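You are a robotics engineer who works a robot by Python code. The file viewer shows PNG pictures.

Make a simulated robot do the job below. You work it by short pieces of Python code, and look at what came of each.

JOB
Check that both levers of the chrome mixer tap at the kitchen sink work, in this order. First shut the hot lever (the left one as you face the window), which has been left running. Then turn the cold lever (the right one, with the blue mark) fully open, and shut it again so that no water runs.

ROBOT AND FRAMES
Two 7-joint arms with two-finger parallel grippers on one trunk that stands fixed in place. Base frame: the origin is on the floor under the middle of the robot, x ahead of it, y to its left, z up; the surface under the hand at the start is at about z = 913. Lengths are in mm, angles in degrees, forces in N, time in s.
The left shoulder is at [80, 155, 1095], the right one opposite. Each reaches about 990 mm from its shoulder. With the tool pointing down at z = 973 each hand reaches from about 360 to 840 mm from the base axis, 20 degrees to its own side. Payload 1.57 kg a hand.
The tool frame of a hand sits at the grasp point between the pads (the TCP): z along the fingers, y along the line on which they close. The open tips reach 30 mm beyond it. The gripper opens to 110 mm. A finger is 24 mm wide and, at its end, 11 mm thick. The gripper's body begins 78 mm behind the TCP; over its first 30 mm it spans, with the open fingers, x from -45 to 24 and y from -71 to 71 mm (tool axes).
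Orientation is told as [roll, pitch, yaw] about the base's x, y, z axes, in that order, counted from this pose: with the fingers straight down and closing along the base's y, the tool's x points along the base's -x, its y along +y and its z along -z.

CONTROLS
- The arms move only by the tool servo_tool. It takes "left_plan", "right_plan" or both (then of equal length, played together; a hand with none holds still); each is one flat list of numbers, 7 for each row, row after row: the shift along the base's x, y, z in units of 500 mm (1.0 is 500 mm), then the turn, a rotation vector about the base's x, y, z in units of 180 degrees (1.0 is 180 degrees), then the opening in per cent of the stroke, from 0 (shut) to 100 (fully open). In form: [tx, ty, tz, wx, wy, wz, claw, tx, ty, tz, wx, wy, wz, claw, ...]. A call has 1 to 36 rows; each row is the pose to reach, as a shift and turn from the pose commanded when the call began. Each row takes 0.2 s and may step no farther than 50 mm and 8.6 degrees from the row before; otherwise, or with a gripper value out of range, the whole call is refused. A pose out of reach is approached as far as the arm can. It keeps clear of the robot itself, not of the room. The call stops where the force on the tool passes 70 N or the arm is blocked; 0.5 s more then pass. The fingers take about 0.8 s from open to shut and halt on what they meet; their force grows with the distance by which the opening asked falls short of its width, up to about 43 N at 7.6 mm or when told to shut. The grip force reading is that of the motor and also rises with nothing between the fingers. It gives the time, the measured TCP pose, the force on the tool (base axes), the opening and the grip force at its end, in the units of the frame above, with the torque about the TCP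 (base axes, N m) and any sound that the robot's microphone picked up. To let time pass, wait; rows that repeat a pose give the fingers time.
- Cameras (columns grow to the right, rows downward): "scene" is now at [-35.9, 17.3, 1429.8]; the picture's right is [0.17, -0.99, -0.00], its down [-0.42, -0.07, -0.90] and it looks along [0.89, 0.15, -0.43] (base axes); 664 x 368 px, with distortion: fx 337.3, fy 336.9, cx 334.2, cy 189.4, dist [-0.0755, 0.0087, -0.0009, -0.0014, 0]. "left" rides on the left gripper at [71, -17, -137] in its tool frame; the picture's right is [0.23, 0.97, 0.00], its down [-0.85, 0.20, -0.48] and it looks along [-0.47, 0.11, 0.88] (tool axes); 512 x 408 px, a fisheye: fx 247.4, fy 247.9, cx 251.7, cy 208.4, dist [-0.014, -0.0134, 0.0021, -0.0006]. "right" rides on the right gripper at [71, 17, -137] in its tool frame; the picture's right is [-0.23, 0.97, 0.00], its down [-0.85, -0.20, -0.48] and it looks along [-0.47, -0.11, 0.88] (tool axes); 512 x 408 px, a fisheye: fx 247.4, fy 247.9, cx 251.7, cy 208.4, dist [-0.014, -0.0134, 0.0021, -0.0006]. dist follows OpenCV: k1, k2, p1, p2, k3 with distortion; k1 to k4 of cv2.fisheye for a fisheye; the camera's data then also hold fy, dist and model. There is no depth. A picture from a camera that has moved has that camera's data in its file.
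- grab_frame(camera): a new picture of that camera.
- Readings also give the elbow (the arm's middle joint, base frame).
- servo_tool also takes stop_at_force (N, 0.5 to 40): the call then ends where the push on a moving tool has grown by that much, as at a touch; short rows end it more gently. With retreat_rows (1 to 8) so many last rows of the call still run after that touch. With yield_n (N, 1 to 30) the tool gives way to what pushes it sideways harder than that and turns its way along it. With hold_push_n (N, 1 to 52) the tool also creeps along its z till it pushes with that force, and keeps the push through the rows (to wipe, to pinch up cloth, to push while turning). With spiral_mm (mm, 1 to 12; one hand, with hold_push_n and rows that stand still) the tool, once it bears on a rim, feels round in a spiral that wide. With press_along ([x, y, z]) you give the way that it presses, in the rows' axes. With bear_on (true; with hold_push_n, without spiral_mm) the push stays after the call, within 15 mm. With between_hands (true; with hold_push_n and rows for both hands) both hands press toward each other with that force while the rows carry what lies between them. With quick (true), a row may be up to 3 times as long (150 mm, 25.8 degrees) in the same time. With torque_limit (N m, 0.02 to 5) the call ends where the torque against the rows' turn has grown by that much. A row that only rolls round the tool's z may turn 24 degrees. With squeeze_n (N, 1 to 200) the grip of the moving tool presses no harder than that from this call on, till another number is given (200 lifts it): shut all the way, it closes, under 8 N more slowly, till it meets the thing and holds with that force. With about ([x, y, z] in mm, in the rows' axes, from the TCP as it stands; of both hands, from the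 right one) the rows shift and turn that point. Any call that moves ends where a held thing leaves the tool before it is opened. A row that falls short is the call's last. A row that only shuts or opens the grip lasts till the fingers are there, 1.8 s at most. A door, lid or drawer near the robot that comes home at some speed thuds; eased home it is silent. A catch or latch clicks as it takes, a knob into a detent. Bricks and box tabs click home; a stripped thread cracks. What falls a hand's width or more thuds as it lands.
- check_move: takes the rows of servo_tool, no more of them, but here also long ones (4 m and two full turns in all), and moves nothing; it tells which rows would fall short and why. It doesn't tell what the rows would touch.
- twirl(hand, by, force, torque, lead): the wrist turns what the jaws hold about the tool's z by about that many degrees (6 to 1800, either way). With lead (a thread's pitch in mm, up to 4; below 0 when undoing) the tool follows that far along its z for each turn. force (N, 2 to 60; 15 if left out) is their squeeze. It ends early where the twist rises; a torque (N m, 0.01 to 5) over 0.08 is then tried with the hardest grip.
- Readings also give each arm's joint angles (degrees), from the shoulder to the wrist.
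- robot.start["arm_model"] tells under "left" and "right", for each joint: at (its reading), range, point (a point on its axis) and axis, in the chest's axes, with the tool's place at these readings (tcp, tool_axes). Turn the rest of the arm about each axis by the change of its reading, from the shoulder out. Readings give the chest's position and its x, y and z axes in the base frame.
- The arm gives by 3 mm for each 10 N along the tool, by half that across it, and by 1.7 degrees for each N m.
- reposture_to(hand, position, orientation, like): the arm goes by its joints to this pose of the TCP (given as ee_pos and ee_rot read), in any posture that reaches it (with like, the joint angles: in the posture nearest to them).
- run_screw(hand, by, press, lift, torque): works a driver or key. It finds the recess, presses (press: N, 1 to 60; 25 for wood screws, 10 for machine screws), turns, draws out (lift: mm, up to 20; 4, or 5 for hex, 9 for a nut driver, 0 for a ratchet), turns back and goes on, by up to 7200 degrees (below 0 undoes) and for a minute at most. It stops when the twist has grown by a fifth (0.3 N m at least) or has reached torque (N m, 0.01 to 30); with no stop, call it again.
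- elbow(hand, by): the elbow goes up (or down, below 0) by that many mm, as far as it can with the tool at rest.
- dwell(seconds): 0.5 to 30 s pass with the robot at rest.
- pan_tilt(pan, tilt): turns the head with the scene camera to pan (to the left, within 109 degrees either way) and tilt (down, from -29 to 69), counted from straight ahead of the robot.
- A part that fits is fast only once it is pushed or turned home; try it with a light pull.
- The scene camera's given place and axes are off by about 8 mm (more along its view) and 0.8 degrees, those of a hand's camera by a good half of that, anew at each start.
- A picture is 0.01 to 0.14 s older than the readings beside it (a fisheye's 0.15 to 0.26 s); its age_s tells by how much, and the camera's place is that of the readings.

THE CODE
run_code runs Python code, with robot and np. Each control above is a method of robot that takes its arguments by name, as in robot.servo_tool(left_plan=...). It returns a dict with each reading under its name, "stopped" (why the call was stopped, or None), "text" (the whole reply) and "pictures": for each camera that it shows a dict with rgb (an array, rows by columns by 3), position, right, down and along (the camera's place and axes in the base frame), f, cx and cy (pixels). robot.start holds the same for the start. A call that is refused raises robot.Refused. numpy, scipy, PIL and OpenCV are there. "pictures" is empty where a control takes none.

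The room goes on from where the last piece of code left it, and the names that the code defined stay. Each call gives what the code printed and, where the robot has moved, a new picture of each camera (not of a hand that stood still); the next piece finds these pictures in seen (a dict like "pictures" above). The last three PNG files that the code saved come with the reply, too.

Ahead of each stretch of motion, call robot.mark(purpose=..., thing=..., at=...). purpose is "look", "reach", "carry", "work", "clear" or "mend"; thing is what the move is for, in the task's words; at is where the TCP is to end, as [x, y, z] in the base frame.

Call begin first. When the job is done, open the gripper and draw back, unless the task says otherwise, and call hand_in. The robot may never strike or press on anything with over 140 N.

Request:
begin()

```text
The code runs in /workdir/runs/start0.
time_s: 0.0
left_ee_pos: [438.9, 265.6, 1245.0]
left_ee_rot: [0.0, 0.0, 0.0]
left_contact_force: [0.2, -0.2, 0.4]
left_moment: [0.04, 0.0, -0.01]
left_width: 109.9
left_grasp_force: 0.0
left_joint angles: [2.9, -4.4, -4.1, 98.6, -9.4, 84.7, -6.2]
left_elbow: [87.8, 221.1, 1482.9]
right_ee_pos: [603.9, -176.1, 1180.3]
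right_ee_rot: [0.0, 0.2, 0.1]
right_contact_force: [0.3, 0.3, 0.7]
right_moment: [0.01, 0.02, -0.01]
right_width: 110.0
right_grasp_force: 0.1
right_joint angles: [-5.8, 20.4, -3.4, 80.1, -8.1, 80.0, 4.0]
right_elbow: [252.6, -197.8, 1446.9]
chest position: [82.6, 1.5, 1094.4]
chest axes: [[1.0, 0.0, -0.0027], [0.0, 1.0, -0.0002], [0.0027, 0.0002, 1.0]]
head pan, tilt: [9.6, 25.2]
at 0 s; pictures: scene, right, left
```

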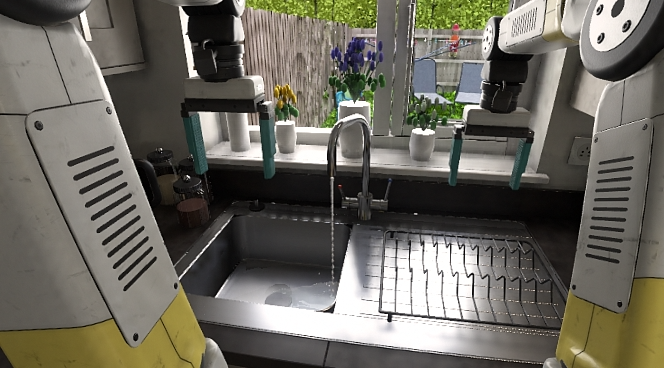

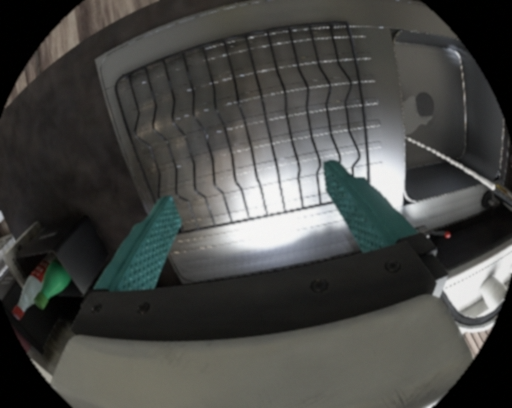

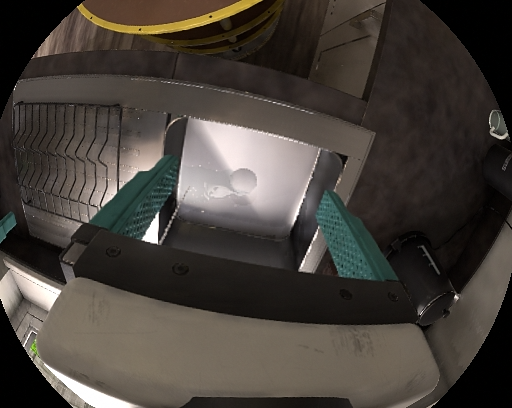

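```python
from PIL import Image
import cv2, json
print(robot.start.keys())
P=robot.start['pictures']
for k,v in P.items():
    print(k,{a:(b if a!='rgb' else b.shape) for a,b in v.items()})
print(robot.start['arm_model'])
def crop(p,box,s,name):
    im=Image.fromarray(p['rgb']).crop(box); im=im.resize((im.width*s,im.height*s),Image.BICUBIC); im.save(name)
crop(P['scene'],(300,100,420,240),7,'a.png')
crop(P['right'],(392,160,512,340),5,'b.png')
```

```text
dict_keys(['stopped', 'text', 'time_s', 'left_ee_pos', 'left_ee_rot', 'left_contact_force', 'left_moment', 'left_width', 'left_grasp_force', 'left_joint angles', 'left_elbow', 'right_ee_pos', 'right_ee_rot', 'right_contact_force', 'right_moment', 'right_width', 'right_grasp_force', 'right_joint angles', 'right_elbow', 'chest position', 'chest axes', 'head pan, tilt', 'pictures', 'arm_model'])
scene {'position': array([ -35.9,   17.3, 1429.8]), 'right': array([ 1.676e-01, -9.859e-01, -3.000e-04]), 'down': array([-0.4225, -0.0716, -0.9035]), 'along': array([ 0.8907,  0.1515, -0.4286]), 'f': 337.3, 'cx': 334.2, 'cy': 189.4, 'fy': 336.9, 'dist': array([-0.0755,  0.0087, -0.0009, -0.0014,  0.    ]), 'model': 'radial', 'age_s': 0.026, 'rgb': (368, 664, 3)}
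right {'position': array([ 532.4, -161. , 1316.9]), 'right': array([ 2.267e-01,  9.739e-01, -3.000e-04]), 'down': array([ 0.8552, -0.1989,  0.4786]), 'along': array([ 0.4662, -0.1088, -0.878 ]), 'f': 247.4, 'cx': 251.7, 'cy': 208.4, 'fy': 247.9, 'dist': array([-0.014 , -0.0134,  0.0021, -0.0006]), 'model': 'fisheye', 'age_s': 0.184, 'rgb': (408, 512, 3)}
left {'position': array([ 368.1,  248.6, 1382.3]), 'right': array([-2.276e-01,  9.738e-01, -8.000e-04]), 'down': array([0.8563, 0.2005, 0.4759]), 'along': array([ 0.4636,  0.1076, -0.8795]), 'f': 247.4, 'cx': 251.7, 'cy': 208.4, 'fy': 247.9, 'dist': array([-0.014 , -0.0134,  0.0021, -0.0006]), 'model': 'fisheye', 'age_s': 0.238, 'rgb': (408, 512, 3)}
{'left': {'at': [2.86, -4.39, -4.12, 98.57, -9.44, 84.66, -6.2], 'range': [[-129.0, 129.0], [-84.0, 118.0], [-147.0, 147.0], [2.0, 147.0], [-164.0, 164.0], [-115.0, 115.0], [-172.0, 172.0]], 'point': [[-2.6, 130.9, -147.7], [-3.0, 154.8, 0.4], [-12.3, 173.0, 116.2], [4.1, 220.6, 388.8], [117.0, 239.3, 416.8], [351.2, 264.7, 395.9], [351.5, 264.7, 325.9]], 'axis': [[-0.0027, 0.1591, 0.9872], [-0.0494, 0.986, -0.1591], [0.0791, -0.1549, -0.9847], [-0.1209, 0.9791, -0.1637], [-0.9902, -0.1074, 0.0886], [-0.1079, 0.9942, -0.0004], [-0.0045, -0.0001, 1.0]], 'slides': [False, False, False, False, False, False, False], 'tcp': [352.3, 264.7, 152.9], 'tool_axes': [[-1.0, 0.0, -0.0045], [0.0, 1.0, 0.0001], [0.0045, 0.0001, -1.0]]}, 'right': {'at': [-5.79, 20.35, -3.42, 80.07, -8.09, 80.03, 4.0], 'range': [[-129.0, 129.0], [-84.0, 118.0], [-147.0, 147.0], [2.0, 147.0], [-164.0, 164.0], [-115.0, 115.0], [-172.0, 172.0]], 'point': [[-2.6, -131.3, -147.8], [-3.0, -155.2, 0.3], [37.4, -168.7, 110.0], [167.9, -196.8, 353.0], [284.1, -194.1, 371.8], [516.6, -177.8, 331.9], [516.9, -177.8, 261.9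]], 'axis': [[0.0027, 0.1595, -0.9872], [-0.1013, 0.9822, 0.1584], [0.3435, -0.1149, 0.9321], [-0.0454, 0.9893, 0.1387], [0.9832, 0.0688, -0.1688], [-0.0698, 0.9976, 0.0], [0.0044, 0.0003, -1.0]], 'slides': [False, False, False, False, False, False, False], 'tcp': [517.7, -177.8, 88.9], 'tool_axes': [[-1.0, 0.0, -0.0044], [0.0, 1.0, 0.0003], [0.0044, 0.0003, -1.0]]}}
at 0 s; pictures: a.png, b.png
```

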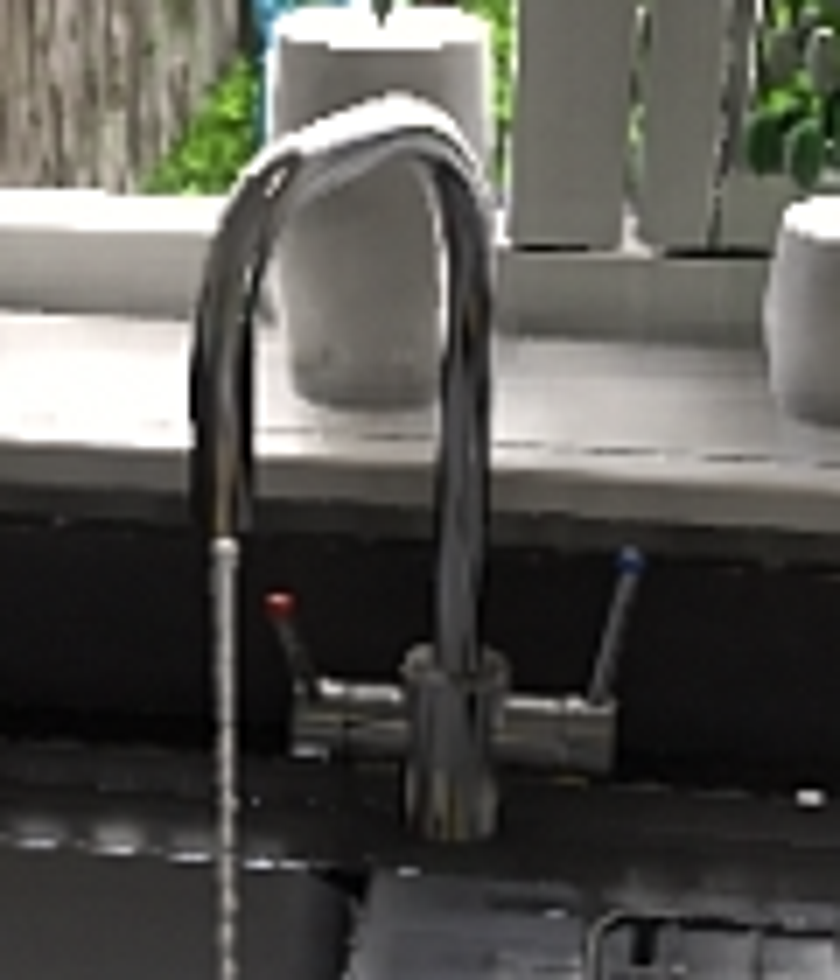

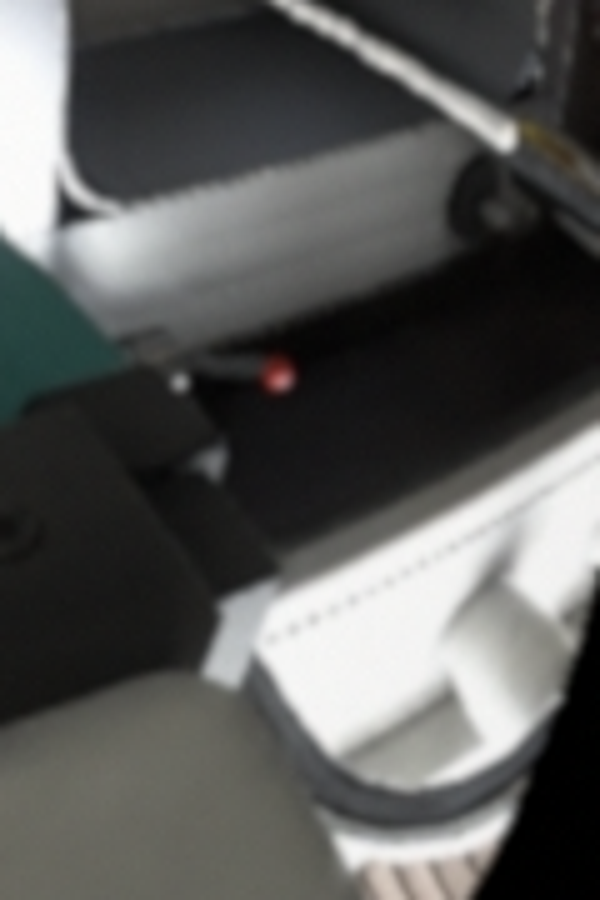

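```python
from scipy.spatial.transform import Rotation as Rot
np.set_printoptions(precision=1,suppress=True)
def K(p): return np.array([[p['f'],0,p['cx']],[0,p['fy'],p['cy']],[0,0,1.]])
def Rc(p): return np.array([p['right'],p['down'],p['along']]).T
def ray(p,u,v):
    pt=np.array([[[u,v]]],float)
    if p['model']=='fisheye': n=cv2.fisheye.undistortPoints(pt,K(p),np.array(p['dist'],float))[0,0]
    else: n=cv2.undistortPoints(pt,K(p),np.array(p['dist'],float))[0,0]
    d=Rc(p)@np.array([n[0],n[1],1]); return np.array(p['position'],float),d/np.linalg.norm(d)
def proj(p,X):
    X=np.atleast_2d(X).astype(float); c=((X-p['position'])@Rc(p)).reshape(-1,1,3)
    if p['model']=='fisheye': return cv2.fisheye.projectPoints(c,np.zeros(3),np.zeros(3),K(p),np.array(p['dist'],float))[0][:,0]
    return cv2.projectPoints(c,np.zeros(3),np.zeros(3),K(p),np.array(p['dist'],float))[0][:,0]
def tri(*rs):
    A=sum(np.eye(3)-np.outer(d,d) for o,d in rs); b=sum((np.eye(3)-np.outer(d,d))@o for o,d in rs)
    X=np.linalg.solve(A,b); return X,np.array([np.linalg.norm(np.cross(X-o,d)) for o,d in rs])
def onp(r,ax,val):
    o,d=r; return o+d*(val-o[ax])/d[ax]
def cp(box,s,u,v): return box[0]+(u+.5)/s-.5, box[1]+(v+.5)/s-.5
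S=lambda u,v: ray(P['scene'],*cp((300,100),7,u,v))
Rr=lambda u,v: ray(P['right'],*cp((392,160),5,u,v))
print('red',tri(S(279,604),Rr(279,375)))
print('spout',tri(S(224,538),Rr(515,138)))
print('base',onp(S(452,838),2,913))
for n,uv in dict(fl=(180,293),fr=(560,335),bl=(233,202),br=(525,222),edge1=(215,350),edge2=(440,366)).items(): print(n,onp(ray(P['scene'],*uv),2,913))
for x in (780,800,820,840):
    print(x,[onp(S(*uv),0,x) for uv in [(628,560),(598,700),(612,735),(295,720),(310,690),(452,728),(390,100)]])
crop(P['scene'],(150,60,580,368),3,'a.png')
```

```text
red (array([ 822.2,  148.5, 1029.8]), array([0.6, 0.6]))
spout (array([ 679.9,  145.6, 1119.3]), array([0.8, 0.8]))
base [845.6  75.6 913. ]
fl [456.6 444.7 913. ]
fr [ 465.6 -338.   913. ]
bl [884.9 515.9 913. ]
br [ 906.3 -410.3  913. ]
edge1 [333.5 298.4 913. ]
edge2 [367.6 -99.2 913. ]
780 [array([ 780. ,   10.4, 1077.1]), array([ 780. ,   17.7, 1017.9]), array([ 780. ,   11.4, 1003.2]), array([780. , 135.1, 999.1]), array([ 780. ,  129.3, 1012.8]), array([ 780. ,   73.2, 1000.9]), array([ 780. ,  103.8, 1245.3])]
800 [array([ 800. ,   10.2, 1068.4]), array([ 800. ,   17.7, 1007.8]), array([800. ,  11.3, 992.8]), array([800. , 138. , 988.5]), array([ 800. ,  132. , 1002.6]), array([800. ,  74.6, 990.4]), array([ 800. ,  106. , 1240.8])]
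820 [array([ 820. ,   10.1, 1059.8]), array([820. ,  17.8, 997.7]), array([820. ,  11.1, 982.3]), array([820. , 140.9, 978. ]), array([820. , 134.8, 992.4]), array([820. ,  76. , 979.9]), array([ 820. ,  108.1, 1236.3])]
840 [array([ 840. ,    9.9, 1051.2]), array([840. ,  17.8, 987.6]), array([840. ,  11. , 971.9]), array([840. , 143.7, 967.4]), array([840. , 137.5, 982.1]), array([840. ,  77.3, 969.4]), array([ 840. ,  110.2, 1231.7])]
at 0 s; pictures: a.png
```

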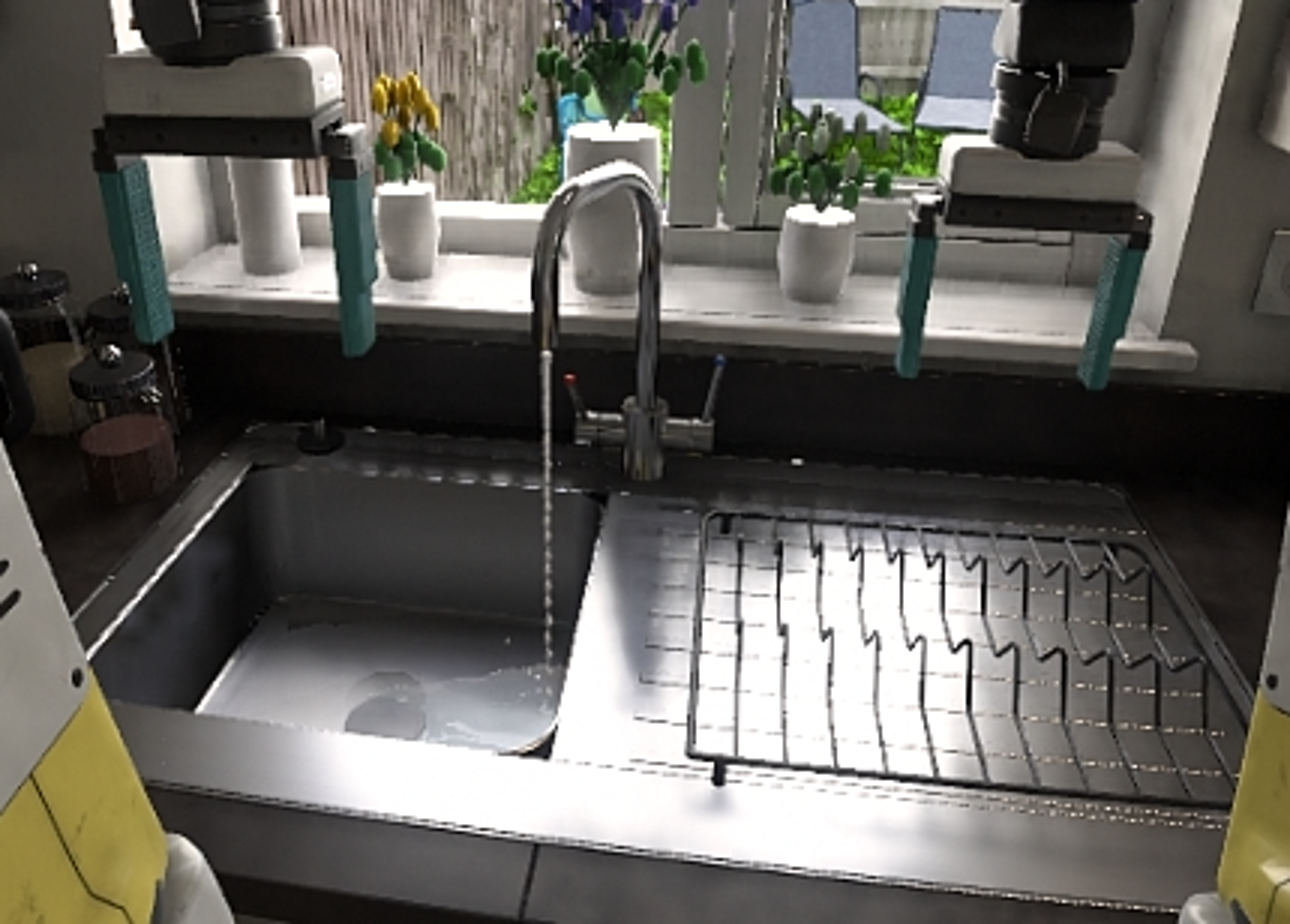

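```python
def xz(r1,r2):
    (o1,d1),(o2,d2)=r1,r2
    t=np.linalg.solve(np.array([[d1[0],-d2[0]],[d1[2],-d2[2]]]),(o2-o1)[[0,2]]); return o1+t[0]*d1,o2+t[1]*d2
print('sill top edge',xz(S(330,452),Rr(430,528)))
print('sill low edge',xz(S(330,497),Rr(420,488)))
print('bowl back edge',xz(S(150,852),Rr(280,170)))
print('apex',tri(S(350,135),Rr(420,812)))
R0=np.diag([-1.,1,-1])
def Rrpy(r): return Rot.from_euler('xyz',r,degrees=True).as_matrix()@R0
def Razel(az,el,roll=0):
    a,e=np.radians([az,el]); z=np.array([np.cos(e)*np.cos(a),np.cos(e)*np.sin(a),-np.sin(e)]); y=np.array([-np.sin(a),np.cos(a),0])
    return np.array([np.cross(y,z),y,z]).T@Rot.from_euler('z',roll,degrees=True).as_matrix()
cmd={h:[np.array(robot.start[h+'_ee_pos']),Rrpy(robot.start[h+'_ee_rot'])] for h in('left','right')}
def rows(h,poses):
    p0,Ra=cmd[h]; out=[]
    for p,R,g in poses: out+=list((np.array(p)-p0)/500)+list(Rot.from_matrix(R@Ra.T).as_rotvec()/np.pi)+[g]
    return [float(x) for x in out]
def path(h,ctrl,R1,g0,g1,n,rot_end=1.0):
    from math import comb
    p0,Ra=cmd[h]; C=[p0]+[np.array(c,float) for c in ctrl]; m=len(C)-1; rv=Rot.from_matrix(R1@Ra.T).as_rotvec(); out=[]
    e=lambda t:0.5*t+0.5*(3*t*t-2*t**3)
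    for i in range(1,n+1):
        s=e(i/n); q=e(min(1,i/n/rot_end))
        out.append((sum(comb(m,k)*s**k*(1-s)**(m-k)*C[k] for k in range(m+1)),Rot.from_rotvec(rv*q).as_matrix()@Ra,g0+(g1-g0)*min(1,2*i/n)))
    return out
def spoutpts(base=(862,79),end=(680,146),zt=1235,ze=1119):
    b,e=np.array(base,float),np.array(end,float); r=np.linalg.norm(e-b)/2; zc=zt-r
    pts=[[*b,z] for z in np.linspace(913,zc,30)]+[[*(b+(e-b)*(1-np.cos(t))/2),zc+r*np.sin(t)] for t in np.linspace(0,np.pi,40)]+[[*e,z] for z in np.linspace(zc,ze,6)]
    return np.array(pts)
SP=spoutpts(); WT=np.array([[680,146,z] for z in range(800,1119,8)])
boxes=[((-45,-71,-108),(24,71,-78)),((-50,-72,-150),(40,72,-108)),((40,-42,-165),(95,42,-115)),((-50,-50,-290),(50,50,-150))]
def clr(p,R,pts):
    q=(pts-p)@R
    return min(np.linalg.norm(np.maximum(0,np.maximum(np.array(a)-q,q-np.array(b))),axis=1).min() for a,b in boxes)
SILL=np.array([[x,y,z] for y in range(-300,500,10) for x,z in((905,1050),(905,1030),(930,1050),(960,1050))])
for az,el in[(-55,40),(-55,25),(-62,25),(-65,30),(-70,25)]:
    R=Razel(az,el); print(az,el,[(round(clr(np.array(p),R,SP)-12),round(clr(np.array(p),R,WT)),round(clr(np.array(p),R,SILL))) for p in[(765,215,1055),(790,158,1030),(843,158,1042)]])
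RL=Razel(-65,28)
pl=path('left',[(620,330,1150),(765,215,1058)],RL,100,0,16,0.9)
print([round(clr(p,R,SP)-12) for p,R,g in pl])
print(robot.check_move(left_plan=rows('left',pl+[((790,158,1030),RL,0),((850,158,1042),RL,0)]))['text'])
```

```text
sill top edge (array([ 935.5,  143.1, 1052.3]), array([ 935.5,  279. , 1052.3]))
sill low edge (array([ 925. ,  141.4, 1035.1]), array([ 925. ,  280.8, 1035.1]))
bowl back edge (array([812.1, 201.5, 913.2]), array([812.1, 243.6, 913.2]))
apex (array([ 881.3,  129.6, 1202.8]), array([4.9, 4.9]))
-55 40 [(42, 61, 129), (13, 26, 95), (50, 68, 53)]
-55 25 [(59, 73, 128), (17, 26, 97), (56, 68, 49)]
-62 25 [(69, 83, 116), (25, 33, 86), (66, 79, 37)]
-65 30 [(68, 83, 112), (25, 35, 81), (69, 82, 33)]
-70 25 [(81, 95, 102), (35, 44, 74), (75, 87, 23)]
[236, 228, 219, 208, 198, 186, 173, 161, 147, 134, 121, 109, 99, 89, 79, 70]
every row is in reach
at 0 s; pictures: scene
```

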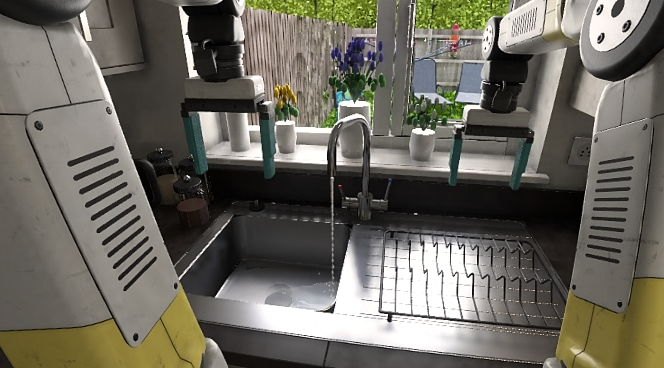

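```python
def go(h,poses,**kw):
    r=robot.servo_tool(**{h+'_plan':rows(h,poses)},**kw)
    if r['stopped']: cmd[h]=[np.array(r[h+'_ee_pos']),Rrpy(r[h+'_ee_rot'])]
    else: cmd[h]=[np.array(poses[-1][0],float),poses[-1][1]]
    print(r['text']); return r
robot.mark(purpose='reach',thing='hot lever',at=[765,215,1058])
r=go('left',pl)
print(Rrpy(r['left_ee_rot'])*100,RL*100)
```

```text
time_s: 4.2
left_ee_pos: [763.4, 214.2, 1059.3]
left_ee_rot: [0.1, -62.1, -64.9]
left_contact_force: [0.5, 0.2, -0.7]
left_moment: [-0.03, 0.0, 0.02]
left_width: 0.0
left_grasp_force: 33.2
left_joint angles: [25.5, 46.0, 6.4, 71.5, 54.6, 67.5, -113.2]
left_elbow: [360.9, 323.6, 1317.7]
right_ee_pos: [604.2, -175.7, 1180.8]
right_ee_rot: [0.0, 0.2, 0.1]
right_contact_force: [-0.1, -0.3, -0.2]
right_moment: [0.01, 0.0, 0.01]
right_width: 110.0
right_grasp_force: 0.0
right_joint angles: [-5.8, 20.2, -3.4, 80.1, -8.1, 80.1, 4.0]
right_elbow: [249.5, -197.6, 1446.5]
left joints allow a turn about the tool's z of: [120.0, -290.0]
chest position: [84.6, 1.2, 1095.3]
chest axes: [[1.0, -0.0001, -0.0036], [0.0001, 1.0, -0.0005], [0.0036, 0.0005, 1.0]]
head pan, tilt: [9.6, 25.2]
[[-19.8  90.5  37.6]
 [ 42.4  42.6 -80. ]
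 [-88.4   0.1 -46.8]] [[-19.8  90.6  37.3]
 [ 42.5  42.3 -80. ]
 [-88.3   0.  -46.9]]
at 4 s; pictures: scene, left
```

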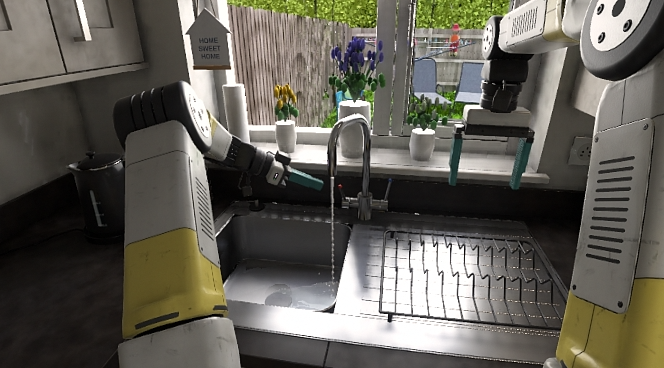

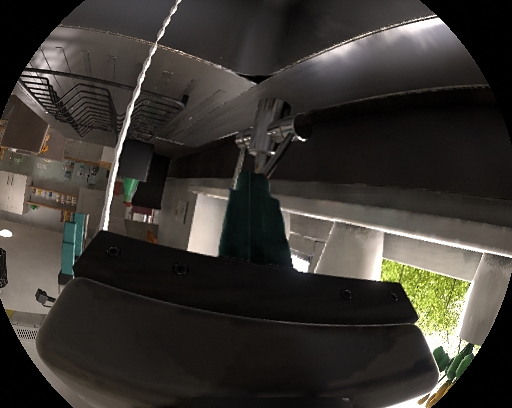

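```python
P1=dict(seen)
crop(P1['left'],(215,85,325,195),8,'a.png')
crop(P1['scene'],(280,150,400,240),8,'b.png')
print(proj(P1['left'],[[822,148,1030],[862,140,958],[862,18,958],[862,10,1042]]))
print(P1['scene']['position'],P1['left']['position'])
```

```text
[[272.3 182. ]
 [307.5 129.6]
 [253.  141.7]
 [239.5 194.4]]
[ -34.7   17.8 1429.8] [ 684.3  346.5 1059.5]
at 4 s; pictures: a.png, b.png
```

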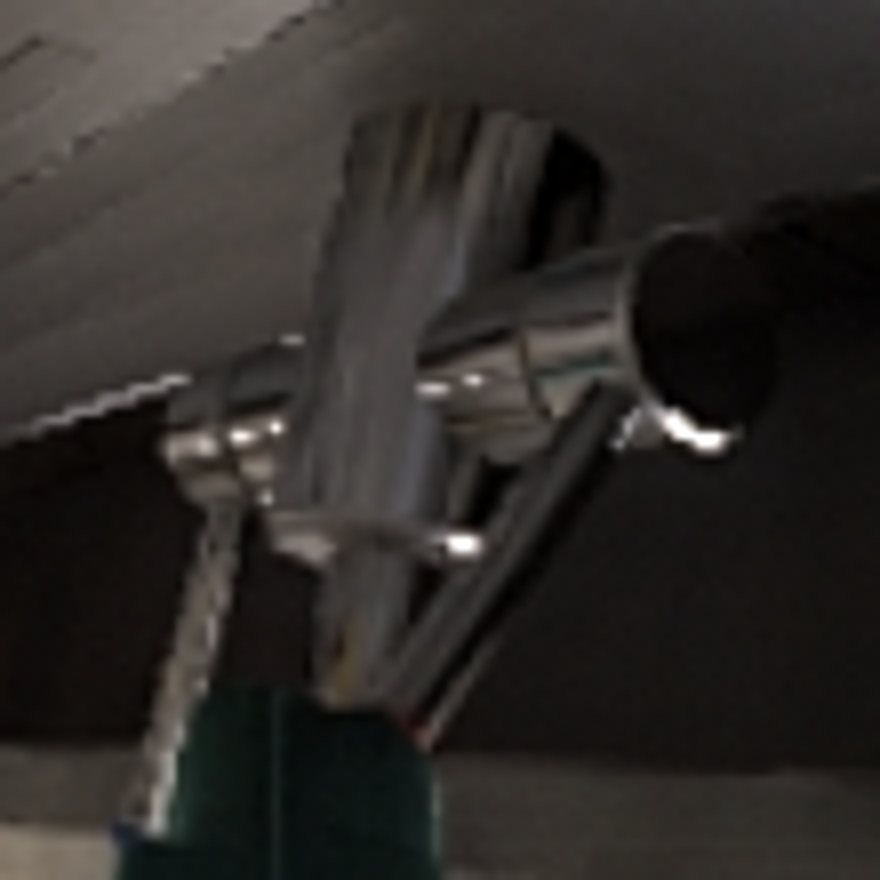

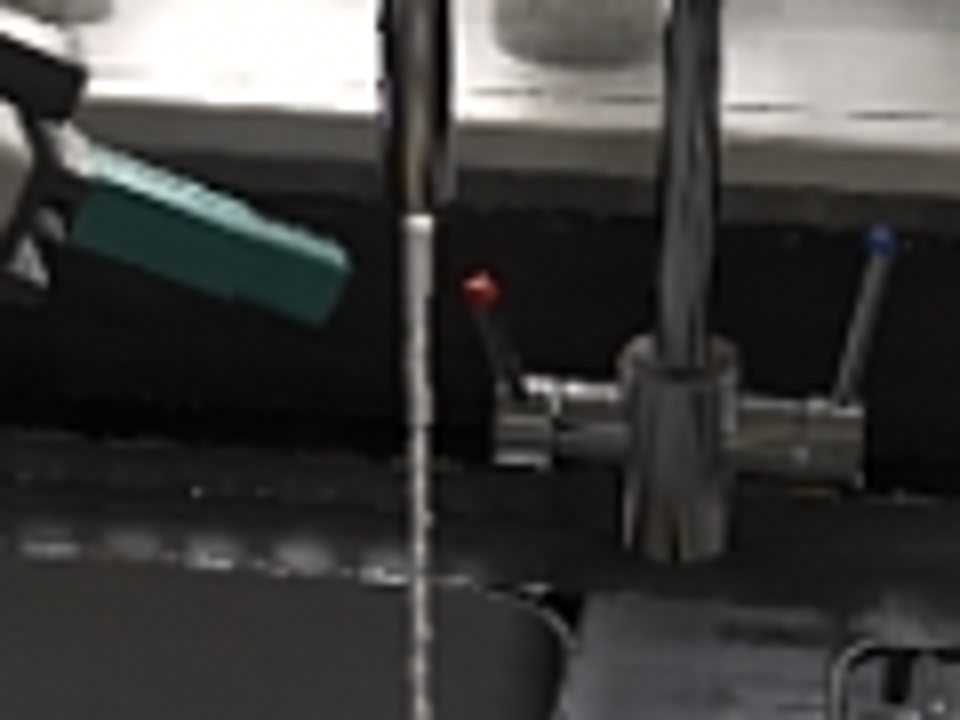

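```python
S1=lambda u,v: ray(P1['scene'],*cp((280,150),8,u,v))
L1=lambda u,v: ray(P1['left'],*cp((215,85),8,u,v))
print('red',tri(S1(481,289),L1(392,748),Rr(279,375)))
print('blue',tri(S1(882,242),L1(135,850)))
print('hot hub end',tri(S1(497,422),L1(705,335)))
print('hot rod root',tri(S1(518,392),L1(615,395)))
print('cold rod root',tri(S1(845,403),L1(222,505)))
print('cold hub end',tri(S1(864,442),L1(210,440)))
print('body top',tri(S1(680,355),L1(375,540)))
Rm=Rrpy(r['left_ee_rot']);pm=np.array(r['left_ee_pos'])
tips=[pm+Rm@np.array(q) for q in[(12,-11,30),(-12,-11,30),(-12,11,30),(12,11,30),(12,0,30)]]
print((proj(P1['scene'],tips)+.5-(280,150))*8,(proj(P1['left'],tips)+.5-(215,85))*8)
```

```text
red (array([ 816.3,  145.3, 1031.2]), array([1.7, 4.4, 3.5]))
blue (array([ 849.8,    8.1, 1042.3]), array([3.3, 3.3]))
hot hub end (array([850. , 145.6, 960.9]), array([1.1, 1.1]))
hot rod root (array([844. , 137.3, 974. ]), array([3.9, 3.9]))
cold rod root (array([848.5,  17.5, 976.6]), array([4.6, 4.6]))
cold hub end (array([846.6,   9.7, 962.6]), array([4.3, 4.3]))
body top (array([847.2,  78.2, 990.8]), array([5.5, 5.5]))
[[327.8 340. ]
 [359.5 278.8]
 [343.8 252.9]
 [312.9 313. ]
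 [320.3 326.3]] [[196.7 685. ]
 [144.2 921.3]
 [372.2 968.6]
 [436.8 737.6]
 [317.5 711.1]]
at 4 s; pictures: none, as the robot has not moved
```

```python
robot.mark(purpose='reach',thing='hot lever',at=[790,150,1028])
r=go('left',path('left',[(778,170,1034),(790,150,1028)],RL,0,0,5))
robot.mark(purpose='work',thing='hot lever',at=[838,149,1038])
pl=[((854-19-83*np.sin(np.radians(t)),149,955+83*np.cos(np.radians(t))),RL,0) for t in np.arange(29,-9,-3)]
r=go('left',pl,stop_at_force=8)
P2=r['pictures']
crop(P2['left'],(180,60,340,220),5,'a.png')
crop(P2['scene'],(280,150,400,240),8,'b.png')
```

```text
time_s: 5.6
left_ee_pos: [789.3, 148.3, 1029.4]
left_ee_rot: [0.0, -62.1, -65.0]
left_contact_force: [-1.1, -0.1, 0.3]
left_moment: [0.02, -0.01, 0.03]
left_width: 0.0
left_grasp_force: 33.1
left_joint angles: [20.8, 49.4, 8.4, 72.2, 55.9, 60.3, -113.6]
left_elbow: [383.6, 301.2, 1301.5]
right_ee_pos: [604.1, -175.8, 1180.7]
right_ee_rot: [0.0, 0.2, 0.1]
right_contact_force: [0.8, 1.0, 0.3]
right_moment: [-0.01, 0.0, 0.03]
right_width: 110.0
right_grasp_force: 0.1
right_joint angles: [-5.8, 20.2, -3.4, 80.1, -8.1, 80.1, 4.0]
right_elbow: [249.5, -197.6, 1446.5]
left joints allow a turn about the tool's z of: [120.0, -290.0]
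chest position: [84.7, 1.0, 1095.3]
chest axes: [[1.0, 0.0001, -0.0037], [-0.0001, 1.0, -0.0004], [0.0037, 0.0004, 1.0]]
head pan, tilt: [9.6, 25.2]
time_s: 8.8
left_ee_pos: [836.0, 149.8, 1039.3]
left_ee_rot: [-0.6, -62.0, -64.8]
left_contact_force: [-3.8, -0.6, 1.6]
left_moment: [-0.01, 0.04, -0.05]
left_width: 0.0
left_grasp_force: 33.3
left_joint angles: [17.9, 56.8, 7.0, 55.1, 52.5, 65.4, -104.1]
left_elbow: [415.5, 284.7, 1260.3]
right_ee_pos: [604.2, -176.0, 1180.7]
right_ee_rot: [0.0, 0.2, 0.1]
right_contact_force: [0.0, 0.4, -0.6]
right_moment: [0.0, 0.01, 0.0]
right_width: 110.0
right_grasp_force: 0.0
right_joint angles: [-5.8, 20.3, -3.4, 80.1, -8.1, 80.1, 4.0]
right_elbow: [249.5, -197.6, 1446.5]
left joints allow a turn about the tool's z of: [70.0, -280.0]
chest position: [84.5, 0.9, 1095.3]
chest axes: [[1.0, -0.0001, -0.0035], [0.0001, 1.0, -0.0003], [0.0035, 0.0003, 1.0]]
head pan, tilt: [9.6, 25.2]
stopped in row 13 (left hand): the force on the tool changed by as much as was asked; the commanded pose now lies on the row's line, as far along as the tool got
Traceback (most recent call last):
  File "code7", line 8, in <module>
    crop(P2['left'],(180,60,340,220),5,'a.png')
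         ~~^^^^^^^^
KeyError: 'left'
at 9 s; pictures: scene, left
```

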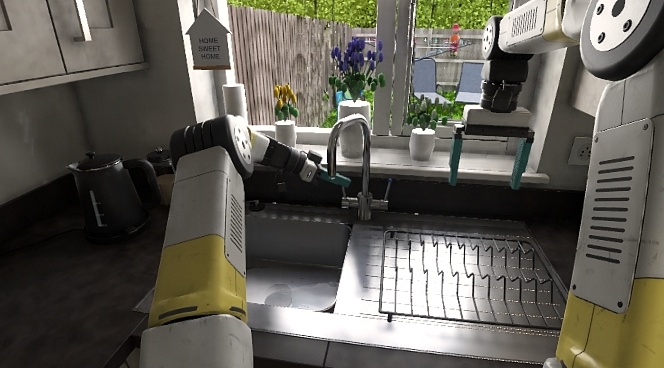

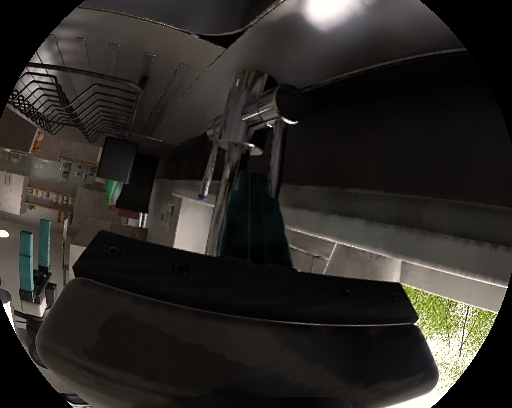

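```python
P2=dict(seen)
crop(P2['left'],(180,60,320,220),6,'a.png')
crop(P2['scene'],(280,150,400,240),8,'b.png')
print((proj(P2['left'],[[854,145,957],[854,138,972],[854,145,1020],[854,8,1040],[854,17,972]])+.5-(180,60))*6)
```

```text
[[673.8 243.6]
 [618.  361.9]
 [576.7 740. ]
 [138.8 832.1]
 [233.4 489.9]]
at 9 s; pictures: a.png, b.png
```

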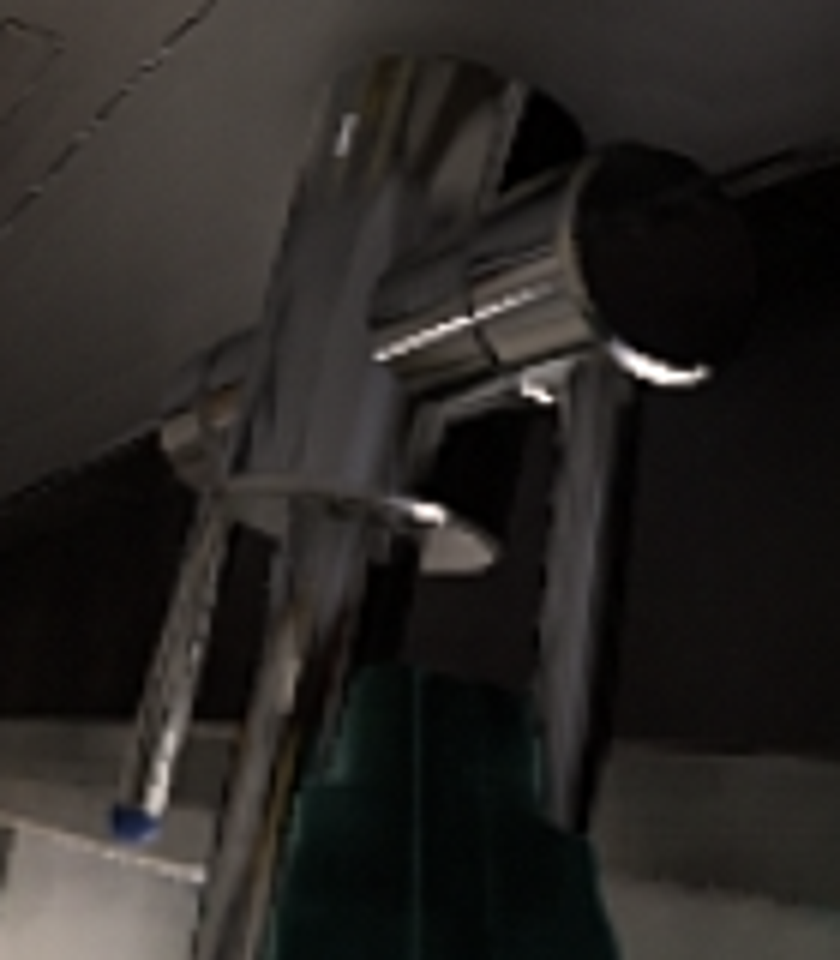

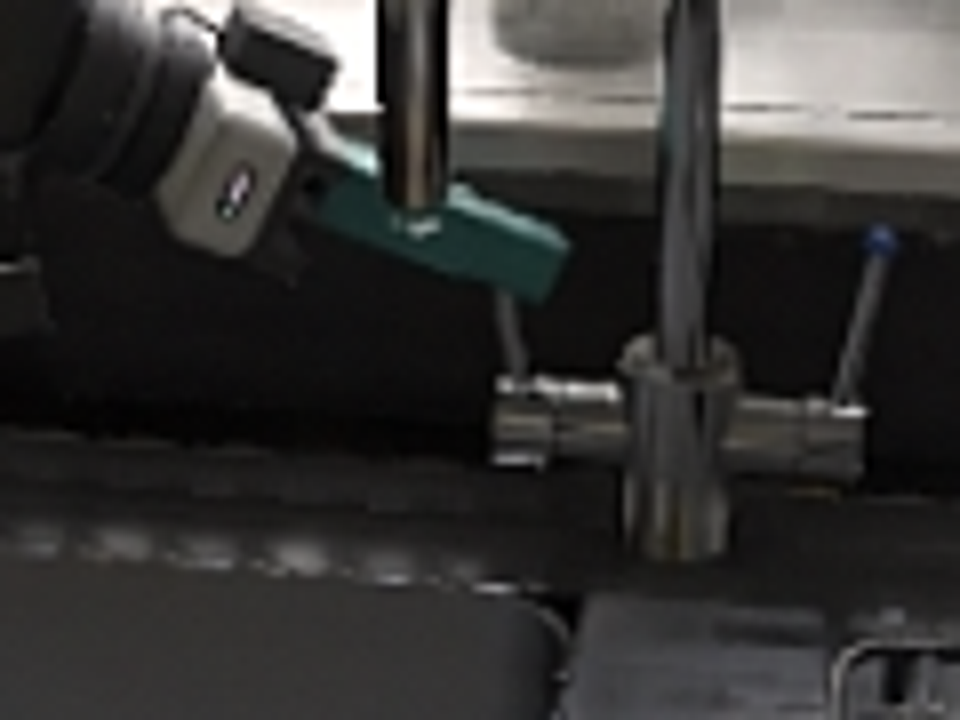

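```python
L2=lambda u,v: ray(P2['left'],*cp((180,60),6,u,v))
print('blue',tri(S1(882,242+12),L2(133+15,818+10)))
n=np.array([-.116,1,.116]);n/=np.linalg.norm(n)
z=np.array([1,0,-1.]);z-=n*(z@n);z/=np.linalg.norm(z)
RR=np.array([np.cross(n,z),n,z]).T
SP=spoutpts(base=(854,78))
def lev(t,r=78,hub=(854,18,957),lean=0.125): 
    t=np.radians(t); return np.array(hub)+r*np.array([-np.sin(t),-lean,np.cos(t)])
pre=lev(0)-14*z-60*z
pr=path('right',[(690,-60,1160),pre],RR,100,36,12,0.9)
pL=path('left',[(790,160,1045),(770,230,1070),(720,310,1120)],RL,0,0,12)
pL=[(p,R,float(np.clip((i-5)*20,0,100))) for i,(p,R,g) in enumerate(pL)]
print(pre,[round(clr(p,R,SP)-12) for p,R,g in pr],[round(clr(p,R,SP)-12) for p,R,g in pL])
arc=[(lev(t)-14*z,RR,0) for t in range(0,101,10)]
print([round(clr(p,R,SP)-12) for p,R,g in arc],[round(clr(p,R,WT)) for p,R,g in arc])
print(robot.check_move(right_plan=rows('right',pr+arc))['text'])
print(robot.check_move(left_plan=rows('left',pL))['text'])
print('cabinet',onp(ray(P2['scene'],145,68),0,940),'kettle',onp(ray(P2['scene'],120,240),2,913))
```

```text
blue (array([ 855.7,    8.2, 1038.8]), array([0.1, 0.1]))
[ 802.4   -3.7 1086.6] [222, 207, 188, 168, 147, 127, 108, 92, 79, 70, 64, 57] [55, 49, 44, 43, 48, 61, 78, 99, 121, 142, 160, 175]
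[31, 44, 57, 69, 78, 78, 78, 79, 80, 81, 83] [97, 93, 90, 87, 86, 86, 84, 83, 83, 83, 83]
every row is in reach
every row is in reach
cabinet [ 940.   784.7 1334. ] kettle [614.1 730.5 913. ]
at 9 s; pictures: scene
```

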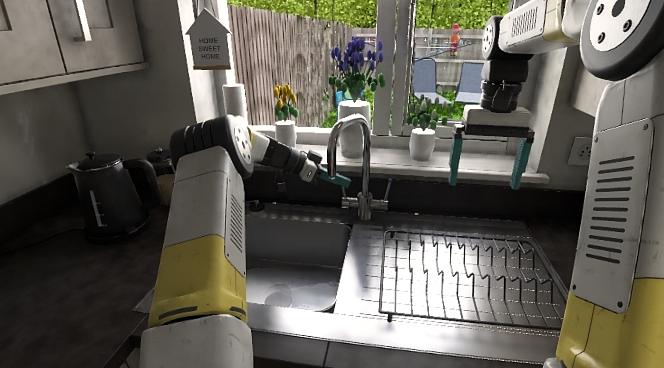

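```python
robot.mark(purpose='clear',thing='hot lever',at=[720,310,1120])
r=go('left',pL)
robot.mark(purpose='reach',thing='cold lever',at=[float(x) for x in pre])
r=go('right',pr)
```

```text
time_s: 11.7
left_ee_pos: [720.8, 309.0, 1120.4]
left_ee_rot: [-0.1, -62.1, -64.7]
left_contact_force: [-0.1, -0.5, -0.5]
left_moment: [0.02, -0.03, -0.01]
left_width: 110.1
left_grasp_force: 0.1
left_joint angles: [34.3, 42.0, 7.2, 66.4, 50.3, 79.2, -109.6]
left_elbow: [325.5, 355.7, 1330.1]
right_ee_pos: [604.0, -177.9, 1180.3]
right_ee_rot: [0.0, 0.2, 0.1]
right_contact_force: [0.5, -0.4, -0.2]
right_moment: [0.01, 0.0, -0.03]
right_width: 110.0
right_grasp_force: 0.0
right_joint angles: [-5.8, 20.3, -3.4, 80.1, -8.1, 80.1, 4.0]
right_elbow: [250.1, -194.6, 1447.8]
left joints allow a turn about the tool's z of: [70.0, -290.0]
chest position: [84.5, 1.4, 1095.3]
chest axes: [[1.0, 0.0, -0.0035], [0.0, 1.0, -0.0007], [0.0035, 0.0007, 1.0]]
head pan, tilt: [9.6, 25.2]
time_s: 15.1
left_ee_pos: [720.9, 308.9, 1120.4]
left_ee_rot: [-0.2, -62.1, -64.9]
left_contact_force: [0.3, 0.0, 0.9]
left_moment: [-0.01, -0.02, -0.01]
left_width: 110.1
left_grasp_force: 0.0
left_joint angles: [34.3, 42.0, 7.2, 66.4, 50.3, 79.2, -109.6]
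left_elbow: [325.5, 355.7, 1330.1]
right_ee_pos: [801.8, -4.5, 1087.0]
right_ee_rot: [9.2, -45.0, -0.1]
right_contact_force: [-0.1, -0.3, -0.6]
right_moment: [-0.02, 0.02, 0.01]
right_width: 39.5
right_grasp_force: 0.0
right_joint angles: [-18.7, 34.3, -7.1, 89.2, -15.8, 13.1, 21.0]
right_elbow: [322.7, -129.1, 1405.3]
right joints allow a turn about the tool's z of: [220.0, -230.0]
chest position: [83.8, 1.4, 1094.1]
chest axes: [[1.0, 0.0, -0.0037], [0.0, 1.0, -0.0011], [0.0037, 0.0011, 1.0]]
head pan, tilt: [9.6, 25.2]
at 15 s; pictures: scene, right, left
```

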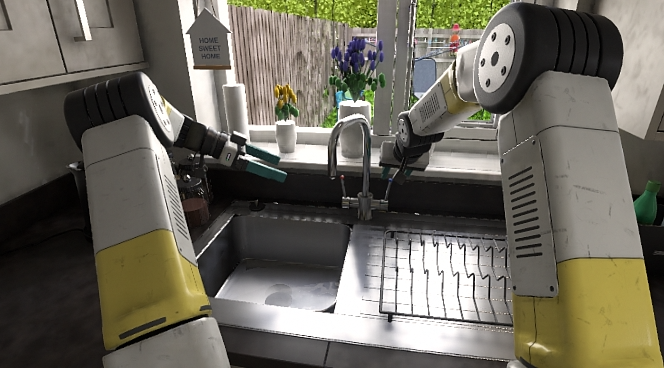

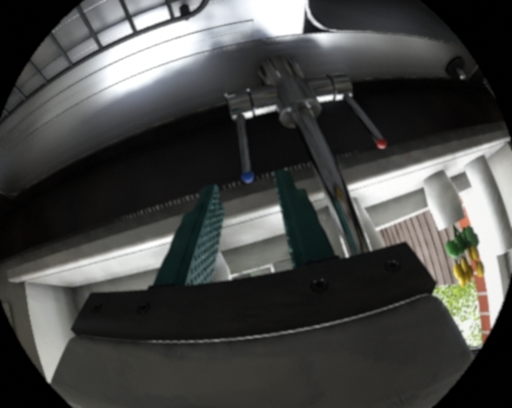

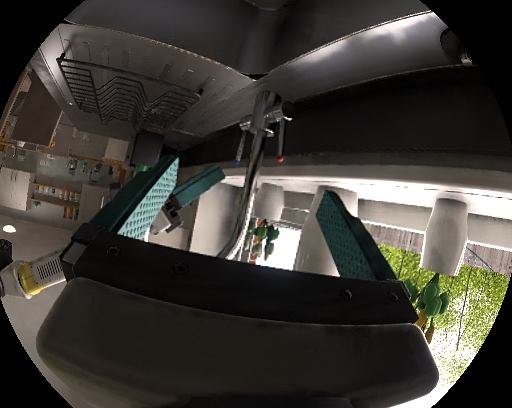

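```python
P3=dict(seen)
crop(P3['right'],(190,50,400,210),5,'a.png')
Rm=Rrpy(r['right_ee_rot']);pm=np.array(r['right_ee_pos'])
print((proj(P3['right'],[[855.7,8.2,1038.8],[855,17,972],[855,10,957],[855,145,957],[855,148,1039],pm+Rm@[12,-19.7,30],pm+Rm@[12,19.7,30]])+.5-(190,50))*5)
print(tri(ray(P3['right'],247.5,177.5),L2(133+15,818+10)))
print(tri(ray(P3['right'],381,144),ray(P3['left'],280+2,159+1.5)))
print(tri(ray(P3['right'],247.5,177.5),ray(P3['left'],237+2,163+1.5)))
```

```text
[[327.6 612.2]
 [278.9 323.4]
 [229.  281. ]
 [787.5 176.6]
 [967.4 453.9]
 [167.3 645.3]
 [432.6 587.1]]
(array([ 859. ,    0.3, 1039.7]), array([0.9, 0.9]))
(array([ 856.7,  144.4, 1041.6]), array([0.3, 0.3]))
(array([ 859.1,    0.4, 1040.4]), array([0.1, 0.1]))
at 15 s; pictures: a.png
```

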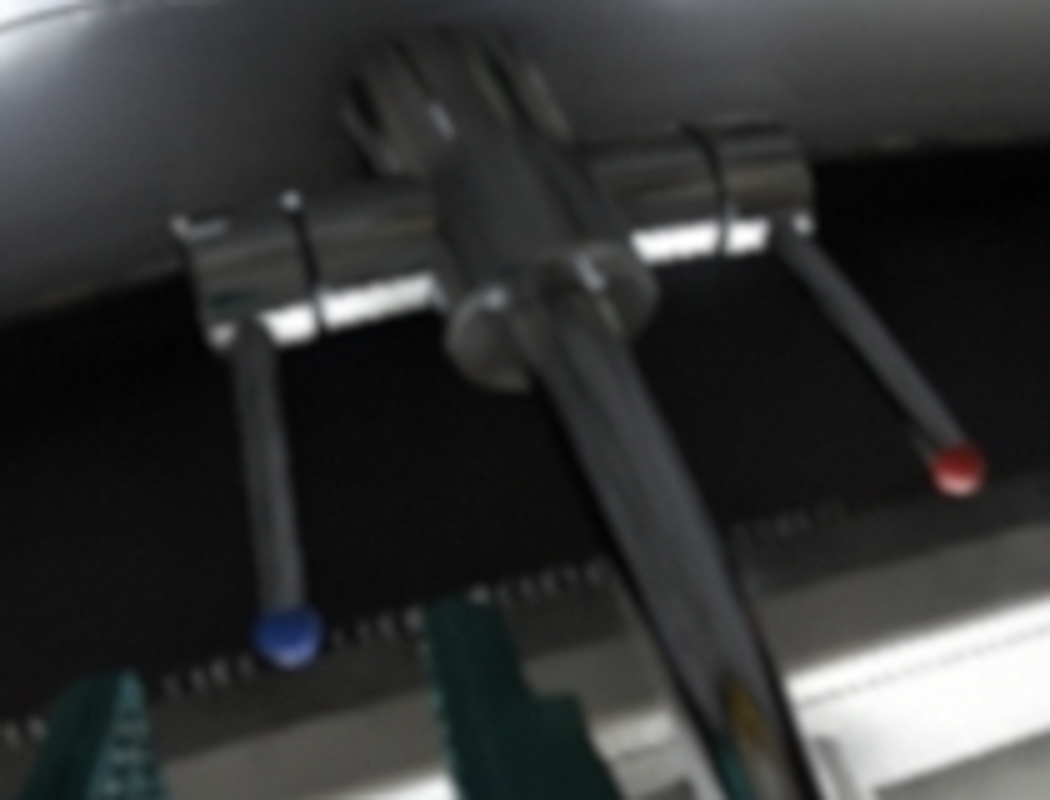

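```python
print(tri(ray(P3['right'],251.5,173),L2(133+15,818+10)))
HUB=np.array([857,15.3,956.])
g0=lev(0,hub=HUB)-14*z
robot.mark(purpose='reach',thing='cold lever',at=[float(x) for x in g0])
r=go('right',path('right',[g0],RR,36,36,5)+[(g0,RR,0)],squeeze_n=16)
```

```text
(array([ 856.8,    5. , 1038.7]), array([0.3, 0.3]))
time_s: 19.0
left_ee_pos: [721.1, 308.8, 1120.3]
left_ee_rot: [-0.2, -62.1, -64.8]
left_contact_force: [1.2, -0.3, 1.0]
left_moment: [-0.01, -0.01, 0.02]
left_width: 110.1
left_grasp_force: 0.2
left_joint angles: [34.3, 41.9, 7.2, 66.5, 50.3, 79.1, -109.7]
left_elbow: [322.2, 357.4, 1331.0]
right_ee_pos: [846.2, 4.2, 1043.7]
right_ee_rot: [10.3, -45.4, -0.6]
right_contact_force: [1.0, 3.2, 0.3]
right_moment: [0.36, 0.02, 0.02]
right_width: 10.4
right_grasp_force: 21.1
right_joint angles: [-15.3, 42.9, -4.3, 80.9, -15.0, 12.1, 19.3]
right_elbow: [367.0, -122.3, 1363.9]
right joints allow a turn about the tool's z of: [220.0, -230.0]
chest position: [84.1, 1.6, 1094.0]
chest axes: [[1.0, 0.0001, -0.004], [-0.0001, 1.0, -0.0013], [0.004, 0.0013, 1.0]]
head pan, tilt: [9.6, 25.2]
at 19 s; pictures: scene, right
```

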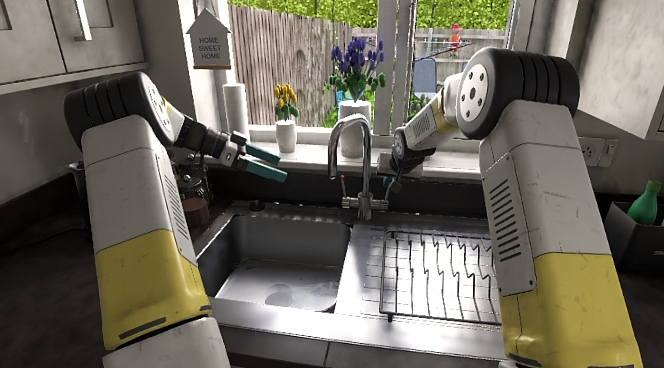

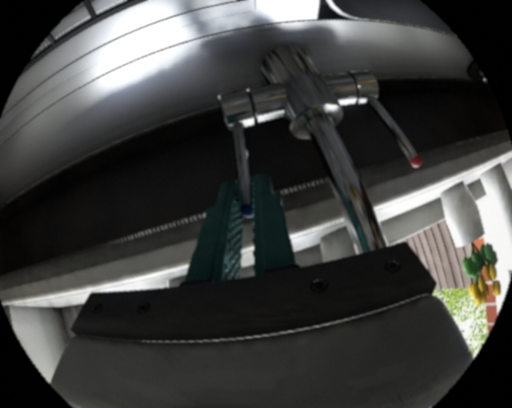

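```python
P4=dict(seen)
P4['left']=robot.grab_frame(camera='left')['pictures']['left']
def cropb(p,box,s,name,g=0.6):
    im=Image.fromarray((255*(p['rgb']/255.)**g).astype(np.uint8)).crop(box); im.resize((im.width*s,im.height*s),Image.BICUBIC).save(name)
cropb(P4['right'],(195,85,305,245),6,'a.png')
cropb(P4['left'],(195,105,305,195),9,'b.png')
Rm=Rrpy(r['right_ee_rot']);pm=np.array(r['right_ee_pos'])
B=tri(ray(P4['right'],247+4,211-4.5),L2(133+15,818+10));print(B,(B[0]-pm)@Rm)
```

```text
(array([ 857.1,    4.3, 1038.8]), array([0.1, 0.1])) [-4.2 -1.8 11. ]
at 19 s; pictures: a.png, b.png
```

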